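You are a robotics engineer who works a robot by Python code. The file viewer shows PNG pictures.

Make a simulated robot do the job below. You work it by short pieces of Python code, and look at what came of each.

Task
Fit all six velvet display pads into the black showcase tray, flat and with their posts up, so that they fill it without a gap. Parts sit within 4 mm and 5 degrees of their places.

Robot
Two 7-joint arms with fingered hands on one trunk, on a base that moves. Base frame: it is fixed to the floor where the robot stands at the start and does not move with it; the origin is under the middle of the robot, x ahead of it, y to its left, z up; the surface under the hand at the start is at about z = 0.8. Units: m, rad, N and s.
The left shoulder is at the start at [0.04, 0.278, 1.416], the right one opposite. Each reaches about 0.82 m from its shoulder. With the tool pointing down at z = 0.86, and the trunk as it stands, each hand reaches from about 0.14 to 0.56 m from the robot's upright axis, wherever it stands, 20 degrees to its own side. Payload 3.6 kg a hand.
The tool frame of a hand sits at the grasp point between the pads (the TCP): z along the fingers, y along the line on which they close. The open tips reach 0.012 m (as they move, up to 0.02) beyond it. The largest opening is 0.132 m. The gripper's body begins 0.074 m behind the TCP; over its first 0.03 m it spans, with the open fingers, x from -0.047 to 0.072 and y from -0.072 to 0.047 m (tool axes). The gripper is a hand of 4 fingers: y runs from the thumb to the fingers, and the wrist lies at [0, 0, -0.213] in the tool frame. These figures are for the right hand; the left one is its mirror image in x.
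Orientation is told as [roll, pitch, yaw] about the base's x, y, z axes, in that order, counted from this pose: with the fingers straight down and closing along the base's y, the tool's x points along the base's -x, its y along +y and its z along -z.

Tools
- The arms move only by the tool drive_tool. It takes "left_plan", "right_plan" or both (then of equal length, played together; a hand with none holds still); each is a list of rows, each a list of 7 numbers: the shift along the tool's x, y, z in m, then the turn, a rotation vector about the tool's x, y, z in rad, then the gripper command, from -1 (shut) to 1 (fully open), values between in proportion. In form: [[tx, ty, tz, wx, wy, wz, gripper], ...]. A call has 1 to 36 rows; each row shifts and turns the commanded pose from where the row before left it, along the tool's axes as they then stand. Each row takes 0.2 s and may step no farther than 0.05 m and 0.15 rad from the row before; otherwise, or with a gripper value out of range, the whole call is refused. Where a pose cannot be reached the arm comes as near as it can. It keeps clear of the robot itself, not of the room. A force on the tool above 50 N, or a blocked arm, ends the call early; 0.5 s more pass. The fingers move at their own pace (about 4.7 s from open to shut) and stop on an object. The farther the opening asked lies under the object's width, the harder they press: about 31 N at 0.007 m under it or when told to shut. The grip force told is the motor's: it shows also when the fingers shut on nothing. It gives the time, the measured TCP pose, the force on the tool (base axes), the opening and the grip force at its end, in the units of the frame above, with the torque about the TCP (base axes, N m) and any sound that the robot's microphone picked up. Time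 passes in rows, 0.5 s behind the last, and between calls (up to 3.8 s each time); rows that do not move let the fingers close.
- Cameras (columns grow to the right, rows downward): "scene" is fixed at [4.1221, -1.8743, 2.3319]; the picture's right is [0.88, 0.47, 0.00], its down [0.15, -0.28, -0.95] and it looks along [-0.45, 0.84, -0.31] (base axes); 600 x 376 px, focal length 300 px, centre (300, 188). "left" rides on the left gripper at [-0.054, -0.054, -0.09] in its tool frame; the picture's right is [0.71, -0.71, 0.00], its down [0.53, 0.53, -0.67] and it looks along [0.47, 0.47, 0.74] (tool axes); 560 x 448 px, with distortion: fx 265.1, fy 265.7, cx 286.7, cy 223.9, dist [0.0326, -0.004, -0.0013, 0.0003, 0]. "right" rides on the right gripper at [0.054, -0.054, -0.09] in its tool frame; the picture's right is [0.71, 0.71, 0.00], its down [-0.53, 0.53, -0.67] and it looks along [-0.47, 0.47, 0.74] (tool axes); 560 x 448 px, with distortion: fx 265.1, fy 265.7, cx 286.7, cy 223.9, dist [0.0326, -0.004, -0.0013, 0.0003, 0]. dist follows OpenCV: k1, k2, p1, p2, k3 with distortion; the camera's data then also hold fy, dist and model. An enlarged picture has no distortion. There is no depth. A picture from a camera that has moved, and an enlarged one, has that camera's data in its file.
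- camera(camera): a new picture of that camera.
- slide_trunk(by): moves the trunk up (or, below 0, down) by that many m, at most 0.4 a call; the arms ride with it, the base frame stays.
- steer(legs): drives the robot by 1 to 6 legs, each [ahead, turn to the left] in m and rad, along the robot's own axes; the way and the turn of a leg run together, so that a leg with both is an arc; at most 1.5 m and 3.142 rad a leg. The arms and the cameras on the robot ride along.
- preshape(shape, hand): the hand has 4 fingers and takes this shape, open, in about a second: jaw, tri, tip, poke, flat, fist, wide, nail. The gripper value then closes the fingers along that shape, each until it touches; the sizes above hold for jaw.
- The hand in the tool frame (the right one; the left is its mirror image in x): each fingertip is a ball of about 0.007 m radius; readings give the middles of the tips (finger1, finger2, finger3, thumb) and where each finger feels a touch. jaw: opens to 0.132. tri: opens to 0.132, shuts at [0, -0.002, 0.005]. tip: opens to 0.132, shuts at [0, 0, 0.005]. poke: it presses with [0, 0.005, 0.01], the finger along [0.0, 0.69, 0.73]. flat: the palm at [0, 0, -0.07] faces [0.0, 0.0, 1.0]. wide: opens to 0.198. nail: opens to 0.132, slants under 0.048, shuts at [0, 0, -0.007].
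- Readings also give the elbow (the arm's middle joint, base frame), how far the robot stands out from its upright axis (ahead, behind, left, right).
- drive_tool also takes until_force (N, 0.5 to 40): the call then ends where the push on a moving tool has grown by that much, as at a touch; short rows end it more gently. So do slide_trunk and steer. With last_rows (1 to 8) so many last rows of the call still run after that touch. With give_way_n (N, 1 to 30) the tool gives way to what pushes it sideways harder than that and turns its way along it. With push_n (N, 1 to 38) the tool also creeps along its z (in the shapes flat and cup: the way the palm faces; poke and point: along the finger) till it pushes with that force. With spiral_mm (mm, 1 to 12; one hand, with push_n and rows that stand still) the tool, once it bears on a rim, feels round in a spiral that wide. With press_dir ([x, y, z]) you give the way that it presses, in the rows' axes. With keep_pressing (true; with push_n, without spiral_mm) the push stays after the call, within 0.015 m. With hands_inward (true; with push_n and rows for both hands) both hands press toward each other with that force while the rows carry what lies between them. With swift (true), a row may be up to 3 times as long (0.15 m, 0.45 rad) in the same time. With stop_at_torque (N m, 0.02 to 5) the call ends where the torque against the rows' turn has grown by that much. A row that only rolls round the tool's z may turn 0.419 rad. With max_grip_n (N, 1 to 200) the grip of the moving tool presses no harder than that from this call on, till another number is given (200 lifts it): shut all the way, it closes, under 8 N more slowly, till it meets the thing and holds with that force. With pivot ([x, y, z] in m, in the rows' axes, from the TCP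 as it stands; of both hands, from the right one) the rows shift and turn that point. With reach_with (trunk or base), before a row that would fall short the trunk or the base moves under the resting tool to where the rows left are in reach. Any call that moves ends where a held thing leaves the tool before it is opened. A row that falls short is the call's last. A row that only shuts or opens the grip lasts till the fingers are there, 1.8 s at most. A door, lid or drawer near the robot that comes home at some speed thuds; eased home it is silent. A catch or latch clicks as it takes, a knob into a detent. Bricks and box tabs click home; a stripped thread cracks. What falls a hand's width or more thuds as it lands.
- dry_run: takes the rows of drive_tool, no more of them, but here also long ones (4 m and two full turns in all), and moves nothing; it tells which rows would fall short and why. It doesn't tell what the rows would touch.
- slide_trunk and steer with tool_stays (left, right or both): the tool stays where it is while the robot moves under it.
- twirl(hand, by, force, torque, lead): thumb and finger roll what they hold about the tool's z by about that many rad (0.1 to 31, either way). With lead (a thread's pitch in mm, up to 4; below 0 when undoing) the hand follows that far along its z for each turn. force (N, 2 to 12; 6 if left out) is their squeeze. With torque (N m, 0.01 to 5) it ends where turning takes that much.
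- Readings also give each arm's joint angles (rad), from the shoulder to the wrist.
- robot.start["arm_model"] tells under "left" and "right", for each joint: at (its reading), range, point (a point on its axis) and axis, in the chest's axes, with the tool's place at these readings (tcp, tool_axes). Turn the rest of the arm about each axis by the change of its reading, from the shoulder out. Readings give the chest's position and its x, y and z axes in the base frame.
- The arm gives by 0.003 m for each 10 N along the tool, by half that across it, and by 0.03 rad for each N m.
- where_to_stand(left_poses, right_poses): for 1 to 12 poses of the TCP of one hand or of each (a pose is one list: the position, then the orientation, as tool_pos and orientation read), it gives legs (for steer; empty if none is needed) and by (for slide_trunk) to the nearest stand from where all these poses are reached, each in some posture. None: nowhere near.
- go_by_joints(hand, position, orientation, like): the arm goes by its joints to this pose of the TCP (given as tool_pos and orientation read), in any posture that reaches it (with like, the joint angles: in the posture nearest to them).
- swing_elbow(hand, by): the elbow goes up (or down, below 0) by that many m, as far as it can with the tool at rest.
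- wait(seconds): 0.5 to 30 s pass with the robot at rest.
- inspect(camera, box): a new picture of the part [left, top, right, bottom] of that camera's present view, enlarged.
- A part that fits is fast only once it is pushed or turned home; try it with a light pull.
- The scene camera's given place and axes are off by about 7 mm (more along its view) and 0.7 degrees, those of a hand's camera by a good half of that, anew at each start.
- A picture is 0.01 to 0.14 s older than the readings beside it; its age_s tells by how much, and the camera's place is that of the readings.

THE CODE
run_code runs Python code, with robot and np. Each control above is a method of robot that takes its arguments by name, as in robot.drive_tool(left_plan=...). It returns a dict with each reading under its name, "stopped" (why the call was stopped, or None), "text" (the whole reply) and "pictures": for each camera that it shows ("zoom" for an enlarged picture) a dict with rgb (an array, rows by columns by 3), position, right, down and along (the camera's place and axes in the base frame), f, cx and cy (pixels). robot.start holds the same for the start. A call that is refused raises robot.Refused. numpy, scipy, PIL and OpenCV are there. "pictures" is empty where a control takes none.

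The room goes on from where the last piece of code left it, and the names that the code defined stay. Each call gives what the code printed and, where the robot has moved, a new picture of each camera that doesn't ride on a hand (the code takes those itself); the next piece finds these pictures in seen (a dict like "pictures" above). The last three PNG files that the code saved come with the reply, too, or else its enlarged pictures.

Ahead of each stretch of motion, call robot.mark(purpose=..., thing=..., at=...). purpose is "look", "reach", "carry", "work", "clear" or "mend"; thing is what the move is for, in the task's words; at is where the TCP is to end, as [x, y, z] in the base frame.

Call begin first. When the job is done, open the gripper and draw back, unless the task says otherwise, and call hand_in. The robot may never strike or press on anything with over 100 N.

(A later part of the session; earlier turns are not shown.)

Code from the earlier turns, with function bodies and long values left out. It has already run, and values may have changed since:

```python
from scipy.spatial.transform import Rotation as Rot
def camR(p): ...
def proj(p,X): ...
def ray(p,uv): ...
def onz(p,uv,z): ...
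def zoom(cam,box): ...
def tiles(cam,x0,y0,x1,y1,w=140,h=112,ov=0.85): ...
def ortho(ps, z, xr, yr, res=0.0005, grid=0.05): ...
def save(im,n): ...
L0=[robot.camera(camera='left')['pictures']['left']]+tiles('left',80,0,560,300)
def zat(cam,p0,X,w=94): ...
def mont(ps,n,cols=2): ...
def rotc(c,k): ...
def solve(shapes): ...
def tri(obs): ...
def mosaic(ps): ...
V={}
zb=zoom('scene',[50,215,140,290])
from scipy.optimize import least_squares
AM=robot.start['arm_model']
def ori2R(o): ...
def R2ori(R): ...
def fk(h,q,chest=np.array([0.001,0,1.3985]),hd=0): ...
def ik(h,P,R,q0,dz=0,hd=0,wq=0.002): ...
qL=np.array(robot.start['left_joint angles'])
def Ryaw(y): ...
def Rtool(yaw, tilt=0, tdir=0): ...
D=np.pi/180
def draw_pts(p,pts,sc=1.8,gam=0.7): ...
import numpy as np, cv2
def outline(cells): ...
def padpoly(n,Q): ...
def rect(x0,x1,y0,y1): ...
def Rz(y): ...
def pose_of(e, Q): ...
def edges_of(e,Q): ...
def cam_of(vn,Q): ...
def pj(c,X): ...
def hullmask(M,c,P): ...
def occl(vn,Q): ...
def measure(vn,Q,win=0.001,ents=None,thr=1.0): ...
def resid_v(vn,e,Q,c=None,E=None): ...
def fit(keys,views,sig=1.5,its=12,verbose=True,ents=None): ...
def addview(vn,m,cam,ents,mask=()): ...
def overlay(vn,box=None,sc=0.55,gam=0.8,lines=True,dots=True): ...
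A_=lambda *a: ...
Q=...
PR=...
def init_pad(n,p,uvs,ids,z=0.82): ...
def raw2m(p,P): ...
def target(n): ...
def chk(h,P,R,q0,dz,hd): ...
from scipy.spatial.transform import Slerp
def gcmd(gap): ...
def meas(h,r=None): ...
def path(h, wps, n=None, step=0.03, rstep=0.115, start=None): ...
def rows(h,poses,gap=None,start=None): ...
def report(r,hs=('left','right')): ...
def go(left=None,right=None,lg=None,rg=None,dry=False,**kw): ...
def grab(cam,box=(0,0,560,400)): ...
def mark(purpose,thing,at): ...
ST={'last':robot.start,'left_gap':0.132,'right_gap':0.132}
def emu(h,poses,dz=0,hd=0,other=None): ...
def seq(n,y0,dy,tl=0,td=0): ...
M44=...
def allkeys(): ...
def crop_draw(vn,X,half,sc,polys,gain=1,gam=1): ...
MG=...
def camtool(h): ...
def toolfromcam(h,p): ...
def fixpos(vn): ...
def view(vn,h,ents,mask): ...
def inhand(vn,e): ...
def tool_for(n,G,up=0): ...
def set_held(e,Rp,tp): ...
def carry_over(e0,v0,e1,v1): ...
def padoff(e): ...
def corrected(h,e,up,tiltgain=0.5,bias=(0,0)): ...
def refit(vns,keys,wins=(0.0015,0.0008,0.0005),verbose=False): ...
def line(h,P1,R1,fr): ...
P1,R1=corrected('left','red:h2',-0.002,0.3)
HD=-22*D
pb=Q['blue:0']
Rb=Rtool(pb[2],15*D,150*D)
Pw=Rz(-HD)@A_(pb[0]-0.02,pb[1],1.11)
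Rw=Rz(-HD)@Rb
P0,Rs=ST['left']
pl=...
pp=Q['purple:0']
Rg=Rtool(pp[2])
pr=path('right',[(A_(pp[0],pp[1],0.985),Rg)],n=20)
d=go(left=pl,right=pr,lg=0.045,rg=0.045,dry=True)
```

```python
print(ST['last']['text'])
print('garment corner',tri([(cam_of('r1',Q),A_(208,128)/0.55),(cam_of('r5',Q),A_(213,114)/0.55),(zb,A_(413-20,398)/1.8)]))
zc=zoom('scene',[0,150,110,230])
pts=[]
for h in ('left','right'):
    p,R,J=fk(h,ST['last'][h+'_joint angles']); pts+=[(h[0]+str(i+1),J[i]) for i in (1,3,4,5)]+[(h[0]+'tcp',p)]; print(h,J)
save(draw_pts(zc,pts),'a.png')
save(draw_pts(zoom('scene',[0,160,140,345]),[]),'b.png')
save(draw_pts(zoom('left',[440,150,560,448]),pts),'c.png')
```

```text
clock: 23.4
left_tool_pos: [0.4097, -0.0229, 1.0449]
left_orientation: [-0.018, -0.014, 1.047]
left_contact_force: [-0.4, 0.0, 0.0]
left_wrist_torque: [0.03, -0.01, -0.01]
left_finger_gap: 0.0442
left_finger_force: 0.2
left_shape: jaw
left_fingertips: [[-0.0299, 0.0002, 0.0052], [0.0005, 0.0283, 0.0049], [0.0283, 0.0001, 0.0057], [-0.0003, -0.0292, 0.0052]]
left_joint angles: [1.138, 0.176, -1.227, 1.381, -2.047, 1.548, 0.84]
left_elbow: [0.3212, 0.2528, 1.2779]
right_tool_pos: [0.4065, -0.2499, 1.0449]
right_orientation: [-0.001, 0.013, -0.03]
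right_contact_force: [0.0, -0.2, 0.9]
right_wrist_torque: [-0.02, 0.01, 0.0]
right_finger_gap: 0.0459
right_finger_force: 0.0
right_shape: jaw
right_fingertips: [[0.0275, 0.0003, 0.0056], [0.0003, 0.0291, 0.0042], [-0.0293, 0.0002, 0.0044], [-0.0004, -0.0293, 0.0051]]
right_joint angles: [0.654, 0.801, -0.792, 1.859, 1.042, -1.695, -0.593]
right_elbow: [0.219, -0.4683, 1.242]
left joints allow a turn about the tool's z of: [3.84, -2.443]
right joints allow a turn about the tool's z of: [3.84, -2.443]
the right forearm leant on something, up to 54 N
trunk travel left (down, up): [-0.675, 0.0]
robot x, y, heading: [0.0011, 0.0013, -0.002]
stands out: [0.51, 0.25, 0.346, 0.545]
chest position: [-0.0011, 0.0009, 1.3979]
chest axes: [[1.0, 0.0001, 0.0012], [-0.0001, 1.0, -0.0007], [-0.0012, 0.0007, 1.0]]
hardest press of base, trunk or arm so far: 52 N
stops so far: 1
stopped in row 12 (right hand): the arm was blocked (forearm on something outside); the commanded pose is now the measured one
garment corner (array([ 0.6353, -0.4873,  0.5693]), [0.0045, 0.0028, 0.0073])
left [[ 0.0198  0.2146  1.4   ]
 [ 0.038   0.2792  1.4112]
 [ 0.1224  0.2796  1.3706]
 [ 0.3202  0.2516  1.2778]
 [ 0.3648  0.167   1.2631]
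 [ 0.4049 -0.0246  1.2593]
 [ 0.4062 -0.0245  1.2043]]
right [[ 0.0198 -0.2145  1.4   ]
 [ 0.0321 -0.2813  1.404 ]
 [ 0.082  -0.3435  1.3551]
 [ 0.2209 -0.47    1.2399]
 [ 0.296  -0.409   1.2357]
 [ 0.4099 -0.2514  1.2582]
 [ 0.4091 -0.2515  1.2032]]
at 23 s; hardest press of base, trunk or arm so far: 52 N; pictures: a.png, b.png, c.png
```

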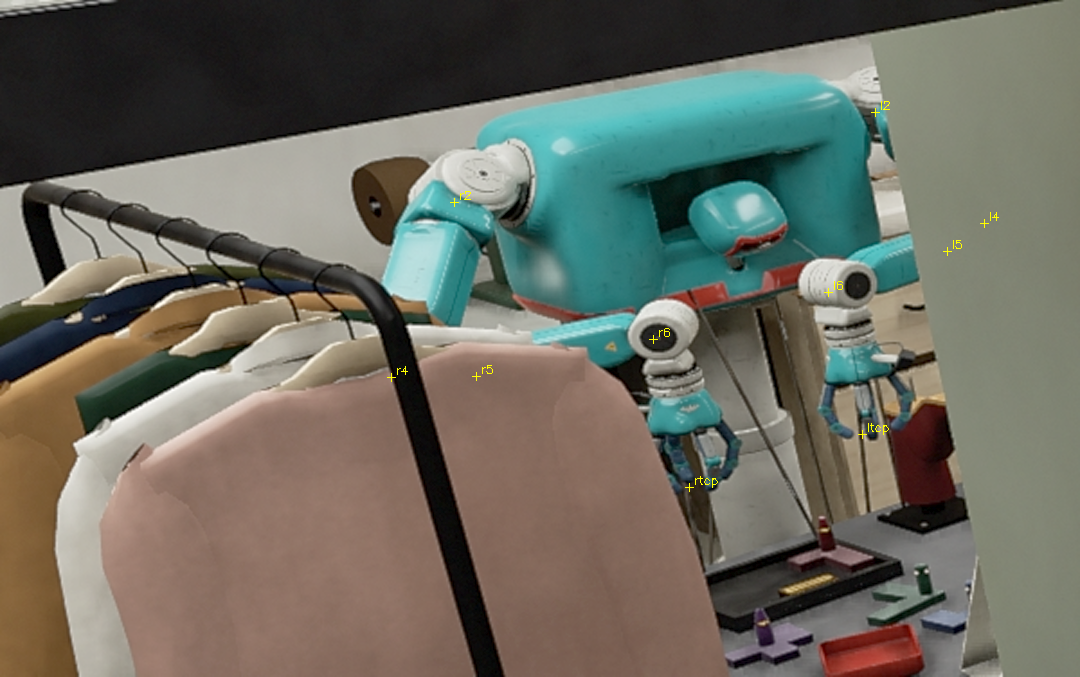

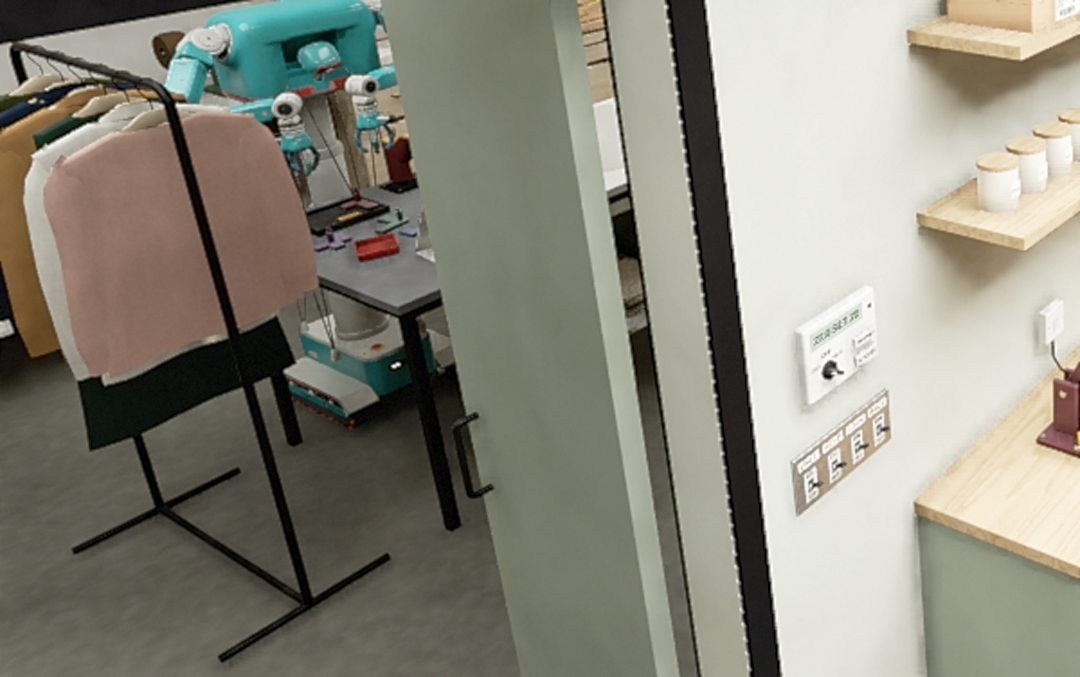

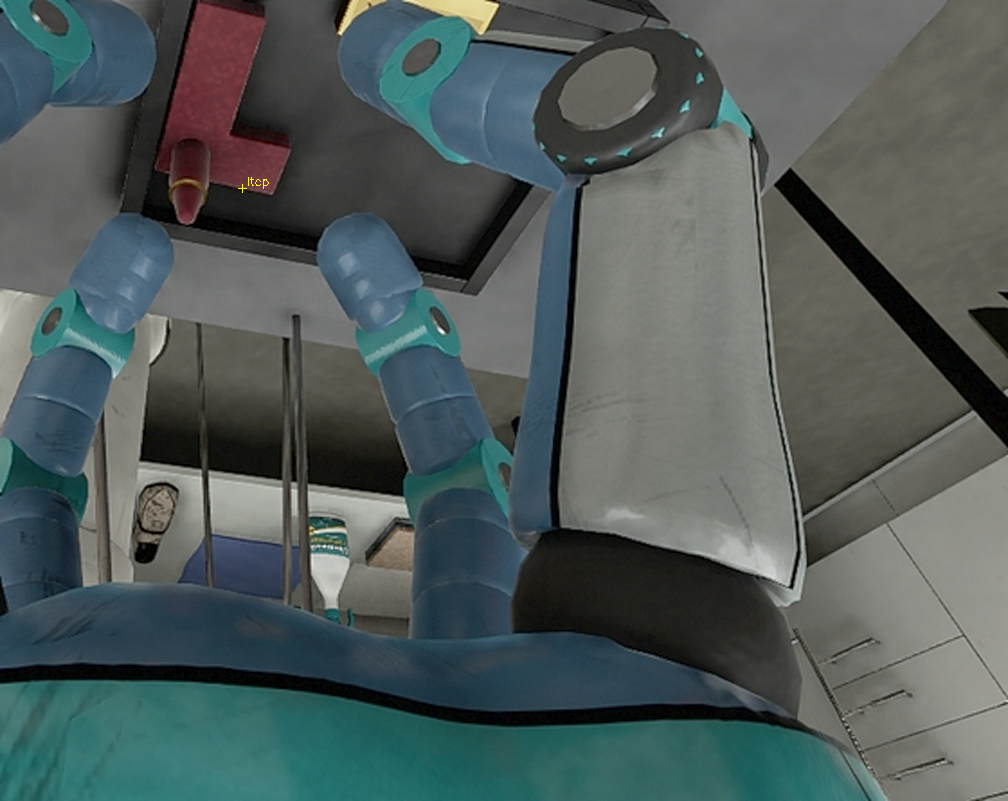

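```python
z0=Q['zt'][0]+Q['th'][0]
Xs=np.array([[*Q['purple:0'][:2],z0+0.052],[*Q['green:0'][:2],z0+0.043],[*Q['red:in'][:2],z0+0.064],[Q['tray'][0]+0.0967,Q['tray'][1]+0.1134,0.826]])
us=np.array([(762,610),(922,567),(823,517),(902,563)])/1.8
def sccam(p,x):
    R=camR(p)@Rot.from_rotvec(x).as_matrix(); q=dict(p); q['right'],q['down'],q['along']=R; return q
s=least_squares(lambda x:np.r_[(proj(sccam(zc,x),Xs)-us).ravel(),x/0.012*0.5],np.zeros(3)); SX=s.x; print(SX,s.fun)
c=sccam(zc,SX); zfull=sccam(zoom('scene',[0,160,140,345]),SX)
def onplane(p,uv,ax,val):
    v=ray(p,uv); t=(val-p['position'][ax])/v[:,ax]; return p['position']+v*t[:,None]
ft=onz(zfull,np.array([(75,550),(160,508),(240,471),(222,658),(307,603),(388,557)])/1.8,0.01); print('feet',ft)
yr=ft[[1,4],1].mean()
hk=onplane(c,np.array([(85,200),(133,213),(180,226),(230,243),(280,259),(338,277)])/1.8,1,yr); print('hooks',hk)
print('pink edge',onplane(c,np.array([(585,350),(640,410),(690,540),(727,670),(100,520),(135,670)])/1.8,0,hk[5,0]))
print('orange edge',onplane(c,np.array([(425,302),(0,385)])/1.8,0,hk[2,0]))
print('leg/track',onz(sccam(zb,SX),np.array([(405,605),(430,595),(393,597),(550,562),(412,497)])/1.8,0.0), onz(sccam(zb,SX),np.array([(665,262),(468,183)])/1.8,0.8))
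for z in (0.06,0.08,0.10): print(onz(sccam(zb,SX),np.array([(540,528),(618,488),(385,415)])/1.8,z))
def jac(h,q,ch,hd):
    m=AM[h]; p,R,J=fk(h,q,ch,hd); Rr=np.eye(3); out=np.zeros((6,7))
    for i in range(7):
        a=np.array(m['axis'][i]); a/=np.linalg.norm(a); w=Rz(hd)@Rr@a; out[:3,i]=np.cross(w,p-J[i]); out[3:,i]=w
        Rr=Rr@Rot.from_rotvec(a*(q[i]-m['at'][i])).as_matrix()
    return p,R,J,out
def sim(h,poses,q=None,dz=0,hd=0):
    q=np.array(ST['last'][h+'_joint angles'] if q is None else q,float); ch=A_(0.001,0,1.3985+dz); lo,hi=np.array(AM[h]['range']).T; out=[]
    for P,R in poses:
        for it in range(25):
            p,Rq,J,Ja=jac(h,q,ch,hd); e=np.r_[P-p,Rot.from_matrix(R@Rq.T).as_rotvec()]
            if abs(e).max()<1e-4: break
            dq=Ja.T@np.linalg.solve(Ja@Ja.T+1e-4*np.eye(6),e); q=np.clip(q+dq*min(1,0.1/abs(dq).max()),lo,hi)
        out.append((q.copy(),J,np.linalg.norm(e[:3])))
    return out
# test on moves already made
o=sim('left',pl[:12],[0.691,-0.01,-1.501,1.258,-2.461,1.321,1.473]); print(o[-2][0],o[-2][1][3],o[-1][0],o[-1][1][3])
o=sim('left',path('left',[(A_(0.447,0.03,1.04),Rtool(-32*D)),V['l1']['cmd'],V['l2']['cmd'],V['l3']['cmd']],n=30,start=meas('left',robot.start)),qL); print(o[-1][0],o[-1][1][3])
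o=sim('left',path('left',[(A_(0.445,0.035,0.905),Rtool(-52*D)),(A_(0.36,-0.02,0.905),Rtool(8*D)),V['l4']['cmd']],n=30,start=V['l3']['cmd']),[0.995,0.052,-1.581,0.447,-1.693,0.941,-2.269]); print(o[-1][0],o[-1][1][3])
```

```text
[-0.0004  0.0028 -0.0037] [-0.6055  0.053  -0.0496  0.3105  0.341   0.8545  0.3291 -1.228  -0.0179  0.1151 -0.1557]
feet [[ 0.1284 -0.9564  0.01  ]
 [ 0.1262 -0.7407  0.01  ]
 [ 0.139  -0.5219  0.01  ]
 [ 0.9821 -0.9559  0.01  ]
 [ 0.9691 -0.7399  0.01  ]
 [ 0.9828 -0.5226  0.01  ]]
hooks [[ 0.278  -0.7403  1.5379]
 [ 0.4025 -0.7403  1.5394]
 [ 0.5196 -0.7403  1.5405]
 [ 0.6372 -0.7403  1.5376]
 [ 0.7512 -0.7403  1.5361]
 [ 0.8786 -0.7403  1.5351]]
pink edge [[ 0.8786 -0.5388  1.3937]
 [ 0.8786 -0.5001  1.3087]
 [ 0.8786 -0.4821  1.1389]
 [ 0.8786 -0.4767  0.9668]
 [ 0.8786 -0.9795  1.347 ]
 [ 0.8786 -0.9893  1.1866]]
orange edge [[ 0.5196 -0.5397  1.3951]
 [ 0.5196 -0.9239  1.41  ]]
leg/track [[ 0.1305 -0.3581  0.    ]
 [ 0.1363 -0.3286  0.    ]
 [ 0.0956 -0.3562  0.    ]
 [ 0.203  -0.2027  0.    ]
 [-0.1478 -0.2089  0.    ]] [[ 1.0605 -0.3836  0.8   ]
 [ 0.654  -0.3835  0.8   ]]
[[ 0.2062 -0.2061  0.06  ]
 [ 0.2013 -0.0942  0.06  ]
 [-0.3124 -0.1517  0.06  ]]
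[[ 0.2407 -0.2208  0.08  ]
 [ 0.2358 -0.1099  0.08  ]
 [-0.2733 -0.1668  0.08  ]]
[[ 0.2752 -0.2355  0.1   ]
 [ 0.2703 -0.1255  0.1   ]
 [-0.2343 -0.182   0.1   ]]
[ 1.1699  0.2178 -1.1986  1.3549 -2.0391  1.5414  0.7082] [0.3267 0.2614 1.2907] [ 1.1959  0.2667 -1.1817  1.3422 -2.0202  1.5305  0.6006] [0.3319 0.2738 1.3025]
[ 0.9849 -0.0046 -1.5534  0.3306 -1.6809  0.933  -2.3436] [0.2777 0.2111 1.2208]
[ 0.7267  0.0314 -1.4999  1.3565 -2.4277  1.354   1.519 ] [0.2296 0.2396 1.1644]
at 23 s; hardest press of base, trunk or arm so far: 52 N; pictures: 440_zoom.png
```

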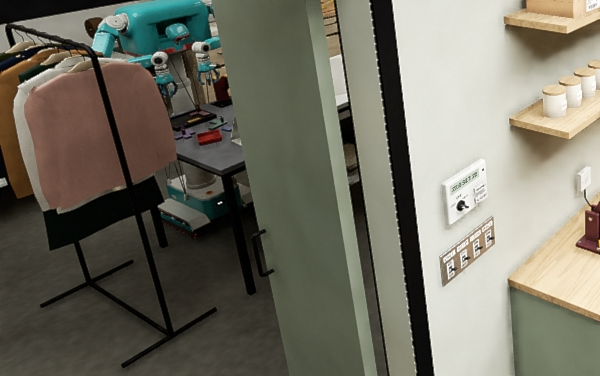

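```python
def seg(J,n=8): return np.vstack([np.linspace(J[1],J[3],n),np.linspace(J[3],J[4],3),np.linspace(J[4],J[5],n)])
def rackd(J):
    S=seg(J); return np.hypot(np.maximum(0.255-S[:,0],0),np.maximum(S[:,1]+0.465,0)).min()
def swing(h,q,by,dz=0,hd=0):
    q=np.array(q,float); ch=A_(0.001,0,1.3985+dz); p0,R0_,J0,_=jac(h,q,ch,hd); tr=[]
    for it in range(300):
        p,R,J,Ja=jac(h,q,ch,hd); tr.append(J)
        if (J[3,2]-J0[3,2])/by>=1: break
        n=np.linalg.svd(Ja)[2][-1]
        if (fk(h,q+1e-3*n,ch,hd)[2][3,2]-J[3,2])*by<0: n=-n
        q=q+0.02*n+np.linalg.pinv(Ja)@np.r_[p0-p,Rot.from_matrix(R0_@R.T).as_rotvec()]
    return q,tr
qn=ST['last']['right_joint angles']
for by in (-0.06,-0.09,-0.11):
    q,tr=swing('right',qn,by); print('by',by,q,tr[-1][3],[round(rackd(J),3) for J in tr[::4]])
    o=sim('right',path('right',[(A_(0.482,-0.248,0.985),Rtool(0))]),q); print(' approach',min(rackd(x[1]) for x in o).round(3),o[-1][1][3]); q=o[-1][0]; st=(A_(0.482,-0.248,0.885),Rtool(0))
    for a in [('purple',-2,-88),('green',-78,168)]:
        for w in seq(*a):
            o=sim('right',path('right',[w],start=st),q,-0.1); st=w; q=o[-1][0]; print('  ',a[0],min(rackd(x[1]) for x in o).round(3),o[-1][1][3],np.round(q,2),round(o[-1][2],4))
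```

```text
by -0.06 [ 0.4866  0.5801 -0.4967  1.8498  0.8011 -1.9307 -0.7771] [ 0.194  -0.4273  1.179 ] [np.float64(0.026), np.float64(0.029), np.float64(0.034), np.float64(0.039), np.float64(0.045), np.float64(0.052), np.float64(0.058), np.float64(0.065)]
 approach 0.067 [ 0.2309 -0.3917  1.1885]
   purple 0.074 [ 0.2322 -0.3943  1.0911] [ 0.62  0.49 -0.55  1.44  0.74 -1.72 -0.94] 0.0
   purple 0.076 [ 0.225  -0.3801  1.0778] [ 0.59  0.44 -0.6   1.27  0.69 -1.56 -1.  ] 0.0
   purple 0.091 [ 0.1881 -0.3318  1.0369] [ 0.45  0.25 -0.5   1.77  0.48 -2.   -0.04] 0.0
   purple 0.154 [ 0.1876 -0.3094  1.0333] [ 0.47  0.2  -0.82  1.9   0.53 -2.01  1.12] 0.0005
   purple 0.169 [ 0.168  -0.3159  1.0234] [ 0.41  0.21 -0.89  1.73  0.46 -1.78  1.06] 0.0
   green 0.171 [ 0.2896 -0.2381  1.1287] [ 0.94  0.06 -0.73  0.95  0.68 -1.59  0.57] 0.0
   green 0.22 [ 0.2818 -0.2135  1.1253] [ 0.94 -0.02 -0.76  0.68  0.66 -1.39  0.49] 0.0
   green 0.117 [ 0.265  -0.3477  1.1048] [ 0.78  0.39 -1.04  1.78  0.88 -1.73 -0.37] 0.0001
   green 0.075 [ 0.272  -0.3903  1.1336] [ 0.86  0.56 -1.45  2.27  0.89 -1.63 -1.31] 0.0
   green 0.074 [ 0.2499 -0.3894  1.1062] [ 0.77  0.54 -1.56  2.08  0.74 -1.48 -1.39] 0.0
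by -0.09 [ 0.4193  0.4216 -0.3383  1.8455  0.6116 -2.0514 -0.9322] [ 0.1799 -0.3896  1.1496] [np.float64(0.026), np.float64(0.029), np.float64(0.034), np.float64(0.039), np.float64(0.045), np.float64(0.052), np.float64(0.058), np.float64(0.065), np.float64(0.073), np.float64(0.08), np.float64(0.088), np.float64(0.096)]
 approach 0.095 [ 0.221  -0.3701  1.1704]
   purple 0.099 [ 0.2226 -0.3717  1.0723] [ 0.57  0.39 -0.41  1.44  0.59 -1.8  -1.04] 0.0
   purple 0.1 [ 0.2148 -0.3606  1.0622] [ 0.55  0.35 -0.45  1.27  0.55 -1.62 -1.09] 0.0
   purple 0.114 [ 0.1815 -0.3196  1.0311] [ 0.43  0.2  -0.45  1.76  0.41 -2.01 -0.1 ] 0.0034
   purple 0.158 [ 0.1876 -0.3094  1.0333] [ 0.47  0.2  -0.82  1.9   0.53 -2.01  1.12] 0.0005
   purple 0.169 [ 0.168  -0.3159  1.0234] [ 0.41  0.21 -0.89  1.73  0.46 -1.78  1.06] 0.0
   green 0.171 [ 0.2896 -0.2381  1.1287] [ 0.94  0.06 -0.73  0.95  0.68 -1.59  0.57] 0.0
   green 0.22 [ 0.2818 -0.2135  1.1253] [ 0.94 -0.02 -0.76  0.68  0.66 -1.39  0.49] 0.0
   green 0.117 [ 0.265  -0.3477  1.1048] [ 0.78  0.39 -1.04  1.78  0.88 -1.73 -0.37] 0.0001
   green 0.075 [ 0.272  -0.3903  1.1336] [ 0.86  0.56 -1.45  2.27  0.89 -1.63 -1.31] 0.0
   green 0.074 [ 0.2499 -0.3894  1.1062] [ 0.77  0.54 -1.56  2.08  0.74 -1.48 -1.39] 0.0
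by -0.11 [ 0.3783  0.2633 -0.199   1.8427  0.4015 -2.137  -1.1104] [ 0.1691 -0.3481  1.1299] [np.float64(0.026), np.float64(0.029), np.float64(0.034), np.float64(0.039), np.float64(0.045), np.float64(0.052), np.float64(0.058), np.float64(0.065), np.float64(0.073), np.float64(0.08), np.float64(0.088), np.float64(0.096), np.float64(0.104), np.float64(0.112), np.float64(0.121), np.float64(0.129), np.float64(0.137)]
 approach 0.102 [ 0.2191 -0.3649  1.167 ]
   purple 0.104 [ 0.2207 -0.3663  1.0688] [ 0.57  0.37 -0.38  1.44  0.56 -1.81 -1.06] 0.0
   purple 0.106 [ 0.2128 -0.3559  1.0592] [ 0.54  0.33 -0.42  1.27  0.52 -1.63 -1.11] 0.0
   purple 0.119 [ 0.1801 -0.3169  1.0299] [ 0.43  0.19 -0.44  1.76  0.4  -2.01 -0.11] 0.0044
   purple 0.159 [ 0.1876 -0.3094  1.0333] [ 0.47  0.2  -0.82  1.9   0.53 -2.01  1.12] 0.0005
   purple 0.169 [ 0.168  -0.3159  1.0234] [ 0.41  0.21 -0.89  1.73  0.46 -1.78  1.06] 0.0
   green 0.171 [ 0.2896 -0.2381  1.1287] [ 0.94  0.06 -0.73  0.95  0.68 -1.59  0.57] 0.0
   green 0.22 [ 0.2818 -0.2135  1.1253] [ 0.94 -0.02 -0.76  0.68  0.66 -1.39  0.49] 0.0
   green 0.117 [ 0.265  -0.3477  1.1048] [ 0.78  0.39 -1.04  1.78  0.88 -1.73 -0.37] 0.0001
   green 0.075 [ 0.272  -0.3903  1.1336] [ 0.86  0.56 -1.45  2.27  0.89 -1.63 -1.31] 0.0
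   green 0.074 [ 0.2499 -0.3894  1.1062] [ 0.77  0.54 -1.56  2.08  0.74 -1.48 -1.39] 0.0
at 23 s; hardest press of base, trunk or arm so far: 52 N; pictures: none, as the robot has not moved
```

```python
mark('mend','right elbow off the clothes rack',ST['right'][0])
r=robot.swing_elbow(hand='right',by=-0.06); report(r)
pp=Q['purple:0']; Rg=Rtool(pp[2])
pr=path('right',[(A_(pp[0]-0.008,pp[1],0.92),Rg),(A_(pp[0],pp[1],0.885),Rg)],n=19)
o=sim('right',pr); print([round(float(rackd(x[1])),3) for x in o],o[-1][1][3]); q=o[-1][0]; st=pr[-1]
for w in seq('purple',-2,-88)[1:]:
    o=sim('right',path('right',[w],start=st),q); st=w; q=o[-1][0]; print('  ',min(rackd(x[1]) for x in o).round(3),o[-1][1][3],np.round(q,2),round(o[-1][2],4))
M44R=[np.array(P)/0.55 for P in ([(240,935),(238,440),(280,345),(330,323),(385,335),(460,322),(520,312),(547,350),(535,395),(470,432),(405,455),(440,580),(475,490),(510,463),(555,485),(528,575),(497,680),(492,935)],
  [(668,345),(690,310),(790,292),(830,335),(920,335),(985,420),(1010,700),(1166,720),(1166,935),(725,935),(715,660),(650,500),(680,468),(720,480),(770,570),(808,640),(820,440),(745,395),(680,402)])]
V['r5']['mask']=M44R; V['r5']['ents']=['purple:0','green:0','blue:0','tray','red:in','pink:0','cream:0']; PR['v_r5']=(np.zeros(6),A_(*[.002]*3,*[.003]*3))
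V['l7']['ents']=['pink:0','red:in','tray','green:0','purple:0']
for win in (0.0015,0.0008):
    for vn in ('r5','l7'): measure(vn,Q,win)
    fit(allkeys()+['fl'],list(V),verbose=['zt','th','fl','c','g','ab','tray','red:in','purple:0','green:0','pink:0','cam_left','cam_right','v_r5','v_l7'] if win<0.001 else False)
padoff('red:in');
```

```text
t 24.2 stopped None chest [-0.0011, 0.0008, 1.398] base [0.001, 0.0013, -0.002]
left pos [ 0.4095 -0.0232  1.0448] err mm [-0.2 -0.3 -0.1] rot err deg [0. 0. 0.] F [-0.1, -0.3, 0.0] T [0.0, -0.02, -0.01] gap 0.0442 grip 0.0 
  q [1.138, 0.175, -1.229, 1.381, -2.049, 1.548, 0.841] elbow [0.3212, 0.2528, 1.2779]
right pos [ 0.4064 -0.2499  1.0448] err mm [-0.1  0.  -0.1] rot err deg [-0.11  0.    0.  ] F [0.2, 0.2, -0.7] T [0.01, 0.01, 0.0] gap 0.0459 grip 0.1 
  q [0.654, 0.801, -0.792, 1.859, 1.042, -1.695, -0.593] elbow [0.219, -0.4683, 1.242]
  > the right forearm leant on something, up to 8 N
  > hardest press of base, trunk or arm so far: 52 N
  > stops so far: 1
[0.028, 0.03, 0.03, 0.029, 0.029, 0.03, 0.032, 0.034, 0.037, 0.04, 0.044, 0.049, 0.053, 0.058, 0.064, 0.07, 0.076, 0.08, 0.083] [ 0.2455 -0.383   1.1982]
   0.087 [ 0.2477 -0.3509  1.1875] [ 0.7   0.38 -0.94  0.83  0.89 -1.14 -1.04] 0.0
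   0.095 [ 0.2024 -0.3699  1.1563] [ 0.52  0.41 -0.84  1.52  0.65 -1.57  0.11] 0.0
   0.112 [ 0.1405 -0.2979  1.1097] [ 0.32  0.14 -0.82  1.65  0.33 -1.75  0.93] 0.0
   0.204 [ 0.134  -0.2883  1.1069] [ 0.3   0.11 -0.85  1.39  0.3  -1.5   0.89] 0.0
n 4439 med 0.25
  green:0 [507.57 -47.78 209.91] +- [0.48 0.46 3.43]
  pink:0 [331.17 224.09  70.82] +- [0.71 0.66 4.02]
  purple:0 [ 482.04 -249.27  -40.96] +- [0.78 0.76 3.22]
  red:in [ 253.42  -39.25 3136.45] +- [0.55 0.57 5.96]
  tray [ 286.4  -122.98    0.68] +- [0.53 0.52 2.73]
  zt [800.4] +- [2.28]
  th [12.96] +- [0.11]
  c [33.83] +- [0.1]
  g [0.78] +- [0.04]
  ab [ 85.35 102.11] +- [0.23 0.28]
  cam_left [-1.16 -1.75 -0.48  1.36 -2.92 -1.45] +- [0.38 1.47 1.65 1.29 1.92 2.15]
  cam_right [-2.48 -0.42 -1.64  3.27 -2.32 -4.75] +- [1.06 1.58 1.81 1.35 2.1  2.25]
  v_r5 [-0.68  0.6   0.17 -0.4   1.62 -0.75] +- [0.64 0.55 0.47 1.14 1.34 1.02]
  v_l7 [ 0.16 -0.03  0.25 -1.13 -0.66  0.25] +- [0.5  0.44 0.49 1.16 1.03 0.91]
  fl [12.43] +- [0.41]
red:in off mm [ 0.91 -0.83  0.  ] rot deg [ 0.    0.   -0.33] corner range [ 0.6 -1.3  0. ] [ 1.  -0.7  0. ]
at 24 s; hardest press of base, trunk or arm so far: 52 N; pictures: scene
```

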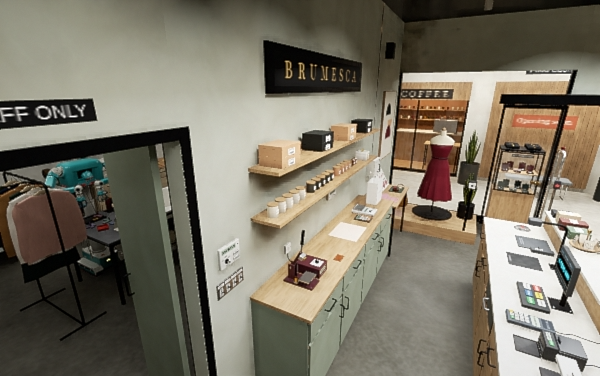

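```python
print(r['text'][-700:])
P0,Rs=ST['right']; pf,Rf,J0=fk('right',qn); print(J0[3],J0[4])
for d in [(-.03,0,0),(0,.03,0),(0,0,-.03),(0,.03,-.03),(-.01,.03,-.04),(0,0.04,-0.1),(0,0,-0.1)]:
    o=sim('right',path('right',[(pf+d,Rf)],n=5,start=(pf,Rf))); print(d,o[-1][1][3]-J0[3],o[-1][1][4]-J0[4],round(rackd(o[-1][1]),3))
pr=path('right',[(P0+[-0.012,0.03,-0.03],Rs),(P0+[0.0,0.045,-0.09],Rg),(A_(pp[0]-0.03,pp[1]+0.02,0.91),Rg),(A_(pp[0],pp[1],0.885),Rg)],n=17)
o=sim('right',[(P+(pf-P0),R) for P,R in pr]); print([round(float(rackd(x[1])),3) for x in o]); print(np.array([x[1][3] for x in o]))
pg=Q['green:0']; Pw=Rz(-HD)@A_(pg[0],pg[1],1.085); Rw=Rz(-HD)@Rtool(pg[2]-np.pi/2); print(Pw)
pl=path('left',[(A_(0.45,0.05,1.08),Rtool(10*D)),(Pw,Rw)],n=19)
print(np.array([x[1][3] for x in sim('left',pl)])[::3])
pr=path('right',[(P0+[-0.012,0.03,-0.03],Rs),(P0+[0.0,0.045,-0.09],Rg),(A_(pp[0]-0.03,pp[1]+0.02,0.91),Rg),(A_(pp[0],pp[1],0.885),Rg)],n=19)
go(left=pl,right=pr,dry=True);
```

```text
wrist_torque: [0.01, 0.01, 0.0]
right_finger_gap: 0.0459
right_finger_force: 0.1
right_shape: jaw
right_fingertips: [[0.0275, 0.0003, 0.0056], [0.0003, 0.0291, 0.0042], [-0.0293, 0.0002, 0.0044], [-0.0004, -0.0293, 0.0051]]
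right_joint angles: [0.654, 0.801, -0.792, 1.859, 1.042, -1.695, -0.593]
right_elbow: [0.219, -0.4683, 1.242]
the right forearm leant on something, up to 8 N
trunk travel left (down, up): [-0.675, 0.0]
robot x, y, heading: [0.001, 0.0013, -0.002]
stands out: [0.51, 0.25, 0.346, 0.545]
chest position: [-0.0011, 0.0008, 1.398]
chest axes: [[1.0, 0.0001, 0.0011], [-0.0001, 1.0, -0.0007], [-0.0011, 0.0007, 1.0]]
hardest press of base, trunk or arm so far: 52 N
stops so far: 1
[ 0.2209 -0.47    1.2399] [ 0.296  -0.409   1.2357]
(-0.03, 0, 0) [-0.0156 -0.0113 -0.0037] [-0.0197 -0.0066 -0.0027] 0.022
(0, 0.03, 0) [ 0.0128  0.0202 -0.0067] [ 0.0091  0.0245 -0.0049] 0.026
(0, 0, -0.03) [-0.0058  0.0043 -0.011 ] [-0.005   0.0024 -0.018 ] 0.029
(0, 0.03, -0.03) [ 0.0063  0.0241 -0.0176] [ 0.0037  0.0266 -0.0229] 0.034
(-0.01, 0.03, -0.04) [-0.0009  0.0217 -0.0229] [-0.0046  0.0251 -0.03  ] 0.039
(0, 0.04, -0.1) [-0.0028  0.0452 -0.0432] [-0.0051  0.0427 -0.0643] 0.055
(0, 0, -0.1) [-0.0163  0.0197 -0.0355] [-0.0149  0.0114 -0.0586] 0.043
[0.028, 0.033, 0.035, 0.037, 0.04, 0.044, 0.048, 0.052, 0.055, 0.057, 0.058, 0.061, 0.064, 0.069, 0.074, 0.079, 0.081]
[[ 0.2209 -0.4679  1.2376]
 [ 0.2211 -0.4634  1.2329]
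 [ 0.2213 -0.4567  1.2262]
 [ 0.2211 -0.4508  1.2204]
 [ 0.2205 -0.4452  1.2148]
 [ 0.2201 -0.4389  1.2091]
 [ 0.2199 -0.4325  1.204 ]
 [ 0.2199 -0.4269  1.1998]
 [ 0.2204 -0.4225  1.1973]
 [ 0.2224 -0.4186  1.1964]
 [ 0.2254 -0.4145  1.1966]
 [ 0.2291 -0.4099  1.1971]
 [ 0.2329 -0.4046  1.1975]
 [ 0.2368 -0.3986  1.1979]
 [ 0.2412 -0.392   1.1985]
 [ 0.2444 -0.3871  1.1992]
 [ 0.246  -0.3845  1.1996]]
[0.4885 0.1458 1.085 ]
[[0.3213 0.2557 1.2792]
 [0.3297 0.2799 1.2965]
 [0.3346 0.3046 1.313 ]
 [0.3352 0.3273 1.3239]
 [0.3335 0.3488 1.3331]
 [0.3301 0.3688 1.3411]
 [0.3271 0.3813 1.3457]]
every row is in reach
left fingertips at the last pose, as now bent (base frame): [[0.506, 0.121, 1.079], [0.514, 0.161, 1.079], [0.474, 0.169, 1.078], [0.466, 0.129, 1.079]]
right fingertips at the last pose, as now bent (base frame): [[0.454, -0.249, 0.881], [0.483, -0.221, 0.881], [0.511, -0.251, 0.881], [0.481, -0.279, 0.881]]
at 24 s; hardest press of base, trunk or arm so far: 52 N; pictures: scene
```

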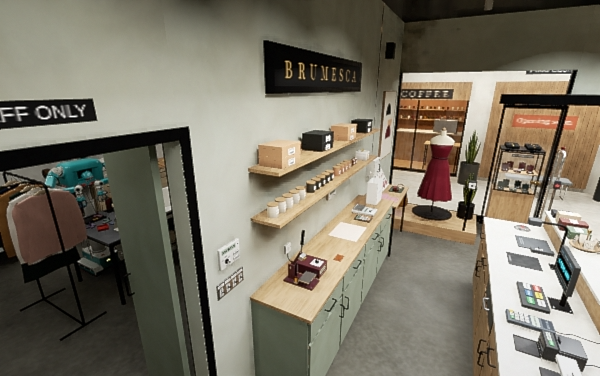

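```python
Pm=P0+[-0.022,0.04,-0.085]
pr=path('right',[(P0+[-0.012,0.015,-0.025],Rs),(Pm,Rg)],n=7)
print(np.array([x[1][3] for x in sim('right',[(P+(pf-P0),R) for P,R in pr])]))
mark('mend','right elbow off the clothes rack',Pm)
r=go(right=pr)
```

```text
[[ 0.2197 -0.4685  1.237 ]
 [ 0.2176 -0.4652  1.2309]
 [ 0.2149 -0.4593  1.2222]
 [ 0.212  -0.4531  1.2136]
 [ 0.2093 -0.4463  1.2052]
 [ 0.2077 -0.4413  1.1998]
 [ 0.2071 -0.4387  1.1972]]
t 26.7 stopped None chest [0.0008, 0.0006, 1.3992] base [0.001, 0.0013, -0.002]
right pos [ 0.384  -0.2121  0.9606] err mm [-0.5 -2.2  0.7] rot err deg [0.24 0.33 0.15] F [-0.9, 0.8, 0.4] T [0.01, 0.02, -0.01] gap 0.0459 grip 0.2 
  q [0.572, 0.67, -0.925, 1.765, 0.862, -1.557, -0.548] elbow [0.2107, -0.4403, 1.2013]
  > right joints allow a turn about the tool's z of: [4.189, -2.793]
  > the right forearm leant on something, up to 8 N
  > hardest press of base, trunk or arm so far: 52 N
  > stops so far: 1
at 27 s; hardest press of base, trunk or arm so far: 52 N; pictures: scene
```

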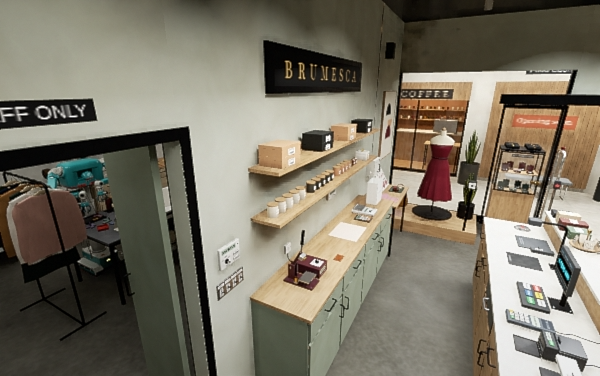

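```python
qn=ST['last']['right_joint angles']
q,tr=swing('right',qn,-0.07); print(q,tr[-1][3],rackd(tr[-1]))
r=robot.swing_elbow(hand='right',by=-0.07); report(r,['right']); print(r['stands out'])
```

```text
[ 0.3242  0.3715 -0.5069  1.7521  0.5053 -1.8258 -0.8773] [ 0.1501 -0.3751  1.1286] 0.1296278060215748
t 28.0 stopped None chest [0.001, 0.0004, 1.3994] base [0.001, 0.0013, -0.002]
right pos [ 0.384  -0.2123  0.9608] err mm [-0.5 -2.4  0.9] rot err deg [0.18 0.11 0.21] F [-0.5, 0.5, -0.8] T [-0.01, -0.01, -0.02] gap 0.0459 grip 0.1 
  q [0.319, 0.368, -0.504, 1.756, 0.496, -1.824, -0.88] elbow [0.1484, -0.3775, 1.1301]
  > hardest press of base, trunk or arm so far: 52 N
  > stops so far: 1
[0.511, 0.25, 0.345, 0.447]
at 28 s; hardest press of base, trunk or arm so far: 52 N; pictures: scene
```

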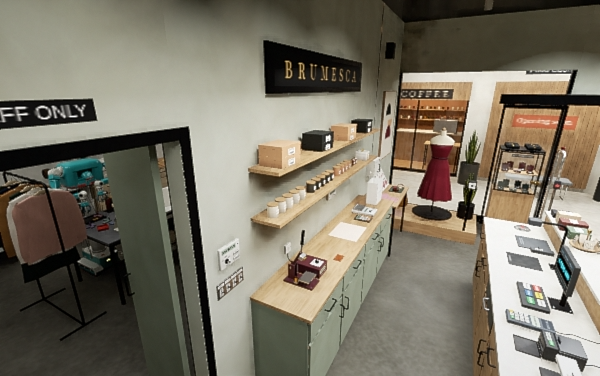

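```python
save(ortho([L0[0]],0.8,(-0.8,1.2),(-0.3,1.7),0.002,0.2),'a.png')
save(ortho([V['l2']['raw']],0.8,(-0.4,1.6),(-0.3,1.7),0.002,0.2),'b.png')
zq=sccam(zoom('scene',[100,135,220,260]),SX)
save(draw_pts(zq,[('%.1f,%.1f,%.1f'%tuple(X),X) for X in [(1.06,0.29,0.8),(1.0,0.5,0.8),(0.3,0.6,1.3),(0.3,1.0,1.3),(0.3,1.0,0.8),(1.0,0.5,1.3)]]),'c.png')
```

```text
at 28 s; hardest press of base, trunk or arm so far: 52 N; pictures: a.png, b.png, c.png
```

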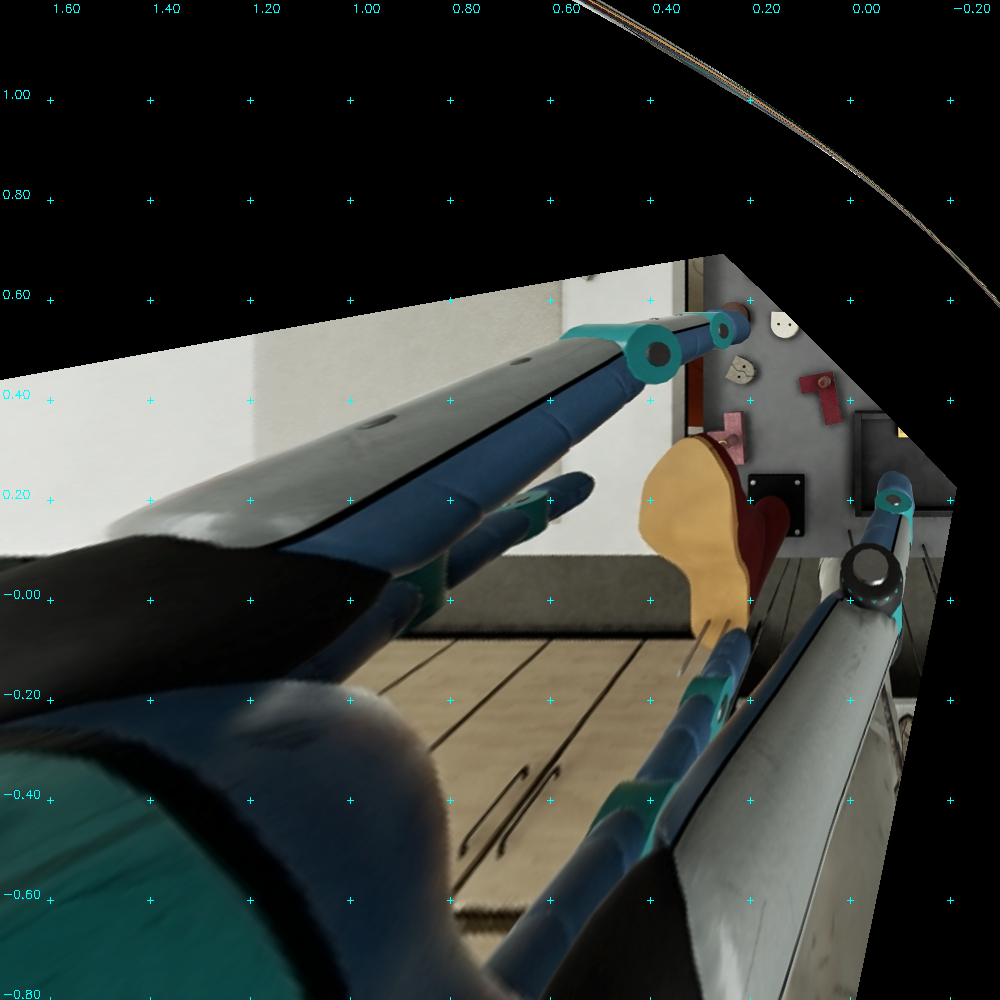

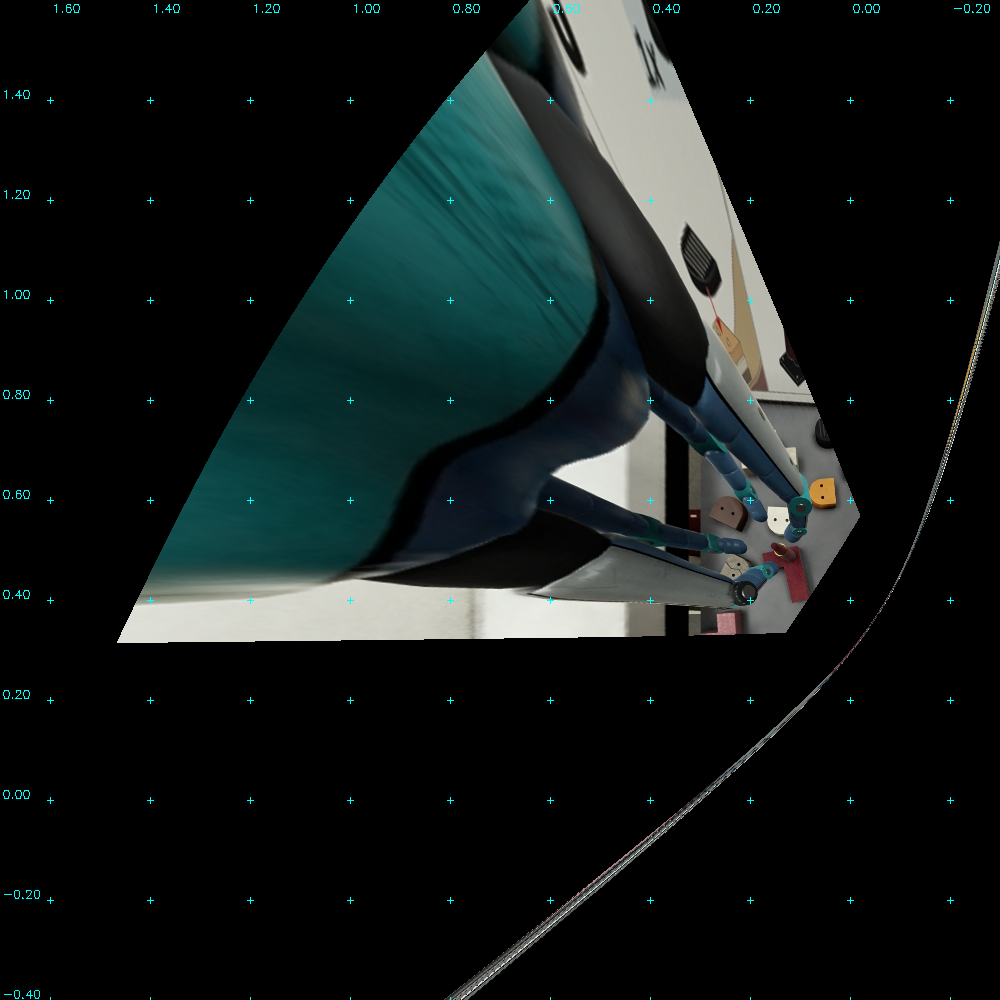

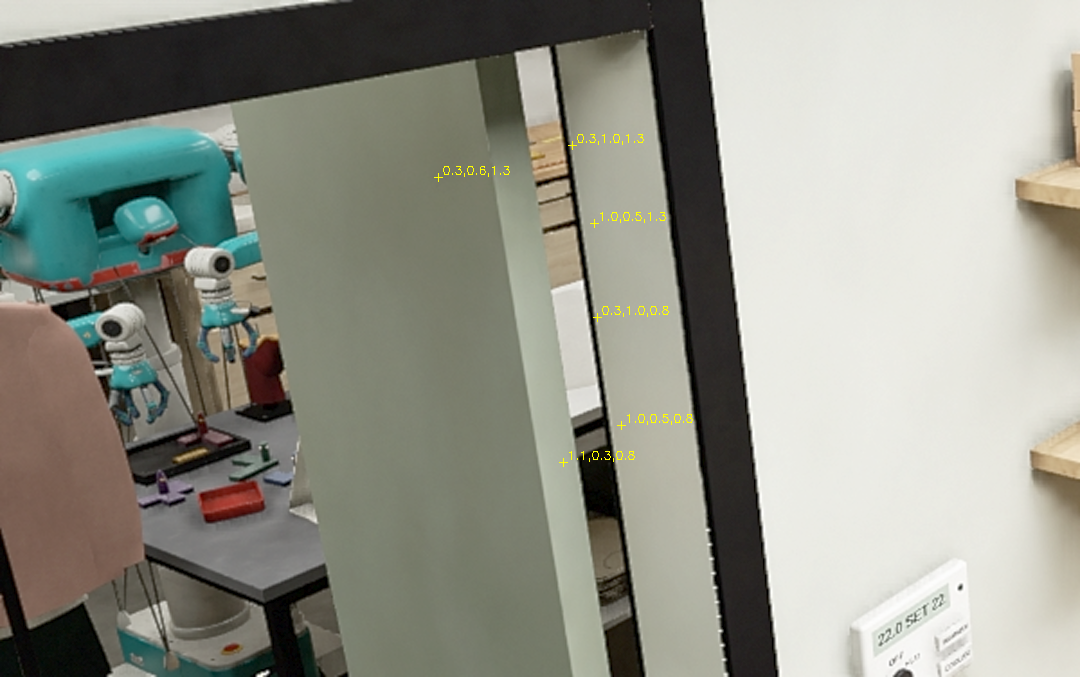

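```python
pp=Q['purple:0']; Rg=Rtool(pp[2])
pl=path('left',[(A_(0.45,0.05,1.08),Rtool(10*D)),(Pw,Rw)],n=18)
pr=path('right',[(A_(pp[0]-0.015,pp[1]+0.006,0.908),Rg),(A_(pp[0],pp[1]+0.001,0.884),Rg)],n=18)
o=sim('right',pr); print(min(rackd(x[1]) for x in o),o[-1][1][3])
d=go(left=pl,right=pr,dry=True)
if 'every row' in d['text']:
    mark('reach','purple velvet display pad',[pp[0],pp[1],0.835])
    r=go(left=pl,right=pr); print(r['stands out'])
    view('r6','right',['purple:0','green:0','blue:0'],M44R)
    save(overlay('r6'),'a.png')
```

```text
0.11896485912199008 [ 0.216  -0.3442  1.1583]
every row is in reach
left fingertips at the last pose, as now bent (base frame): [[0.506, 0.121, 1.079], [0.514, 0.161, 1.079], [0.474, 0.169, 1.078], [0.466, 0.129, 1.079]]
right fingertips at the last pose, as now bent (base frame): [[0.453, -0.248, 0.88], [0.483, -0.22, 0.88], [0.511, -0.251, 0.88], [0.481, -0.278, 0.88]]
t 31.9 stopped None chest [0.001, 0.0007, 1.3994] base [0.001, 0.0013, -0.002]
left pos [0.4902 0.1458 1.0835] err mm [ 1.7 -0.  -1.5] rot err deg [-0.29  0.01 -0.29] F [-0.2, 0.2, 0.0] T [-0.02, 0.01, 0.03] gap 0.0442 grip 0.0 
  q [1.237, 0.648, -1.312, 1.48, -1.752, 1.408, -1.48] elbow [0.3283, 0.3825, 1.3499]
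right pos [ 0.4834 -0.249   0.8845] err mm [ 1.4 -0.7  0.5] rot err deg [0.18 0.11 0.17] F [-0.5, -0.2, -0.3] T [-0.05, -0.02, 0.0] gap 0.0459 grip 0.0 
  q [0.553, 0.314, -0.49, 1.075, 0.539, -1.449, -1.131] elbow [0.2143, -0.3472, 1.16]
  > left joints allow a turn about the tool's z of: [1.396, -4.887]
  > right joints allow a turn about the tool's z of: [3.84, -2.094]
  > hardest press of base, trunk or arm so far: 52 N
  > stops so far: 1
[0.546, 0.25, 0.448, 0.423]
at 32 s; hardest press of base, trunk or arm so far: 52 N; pictures: scene, a.png
```

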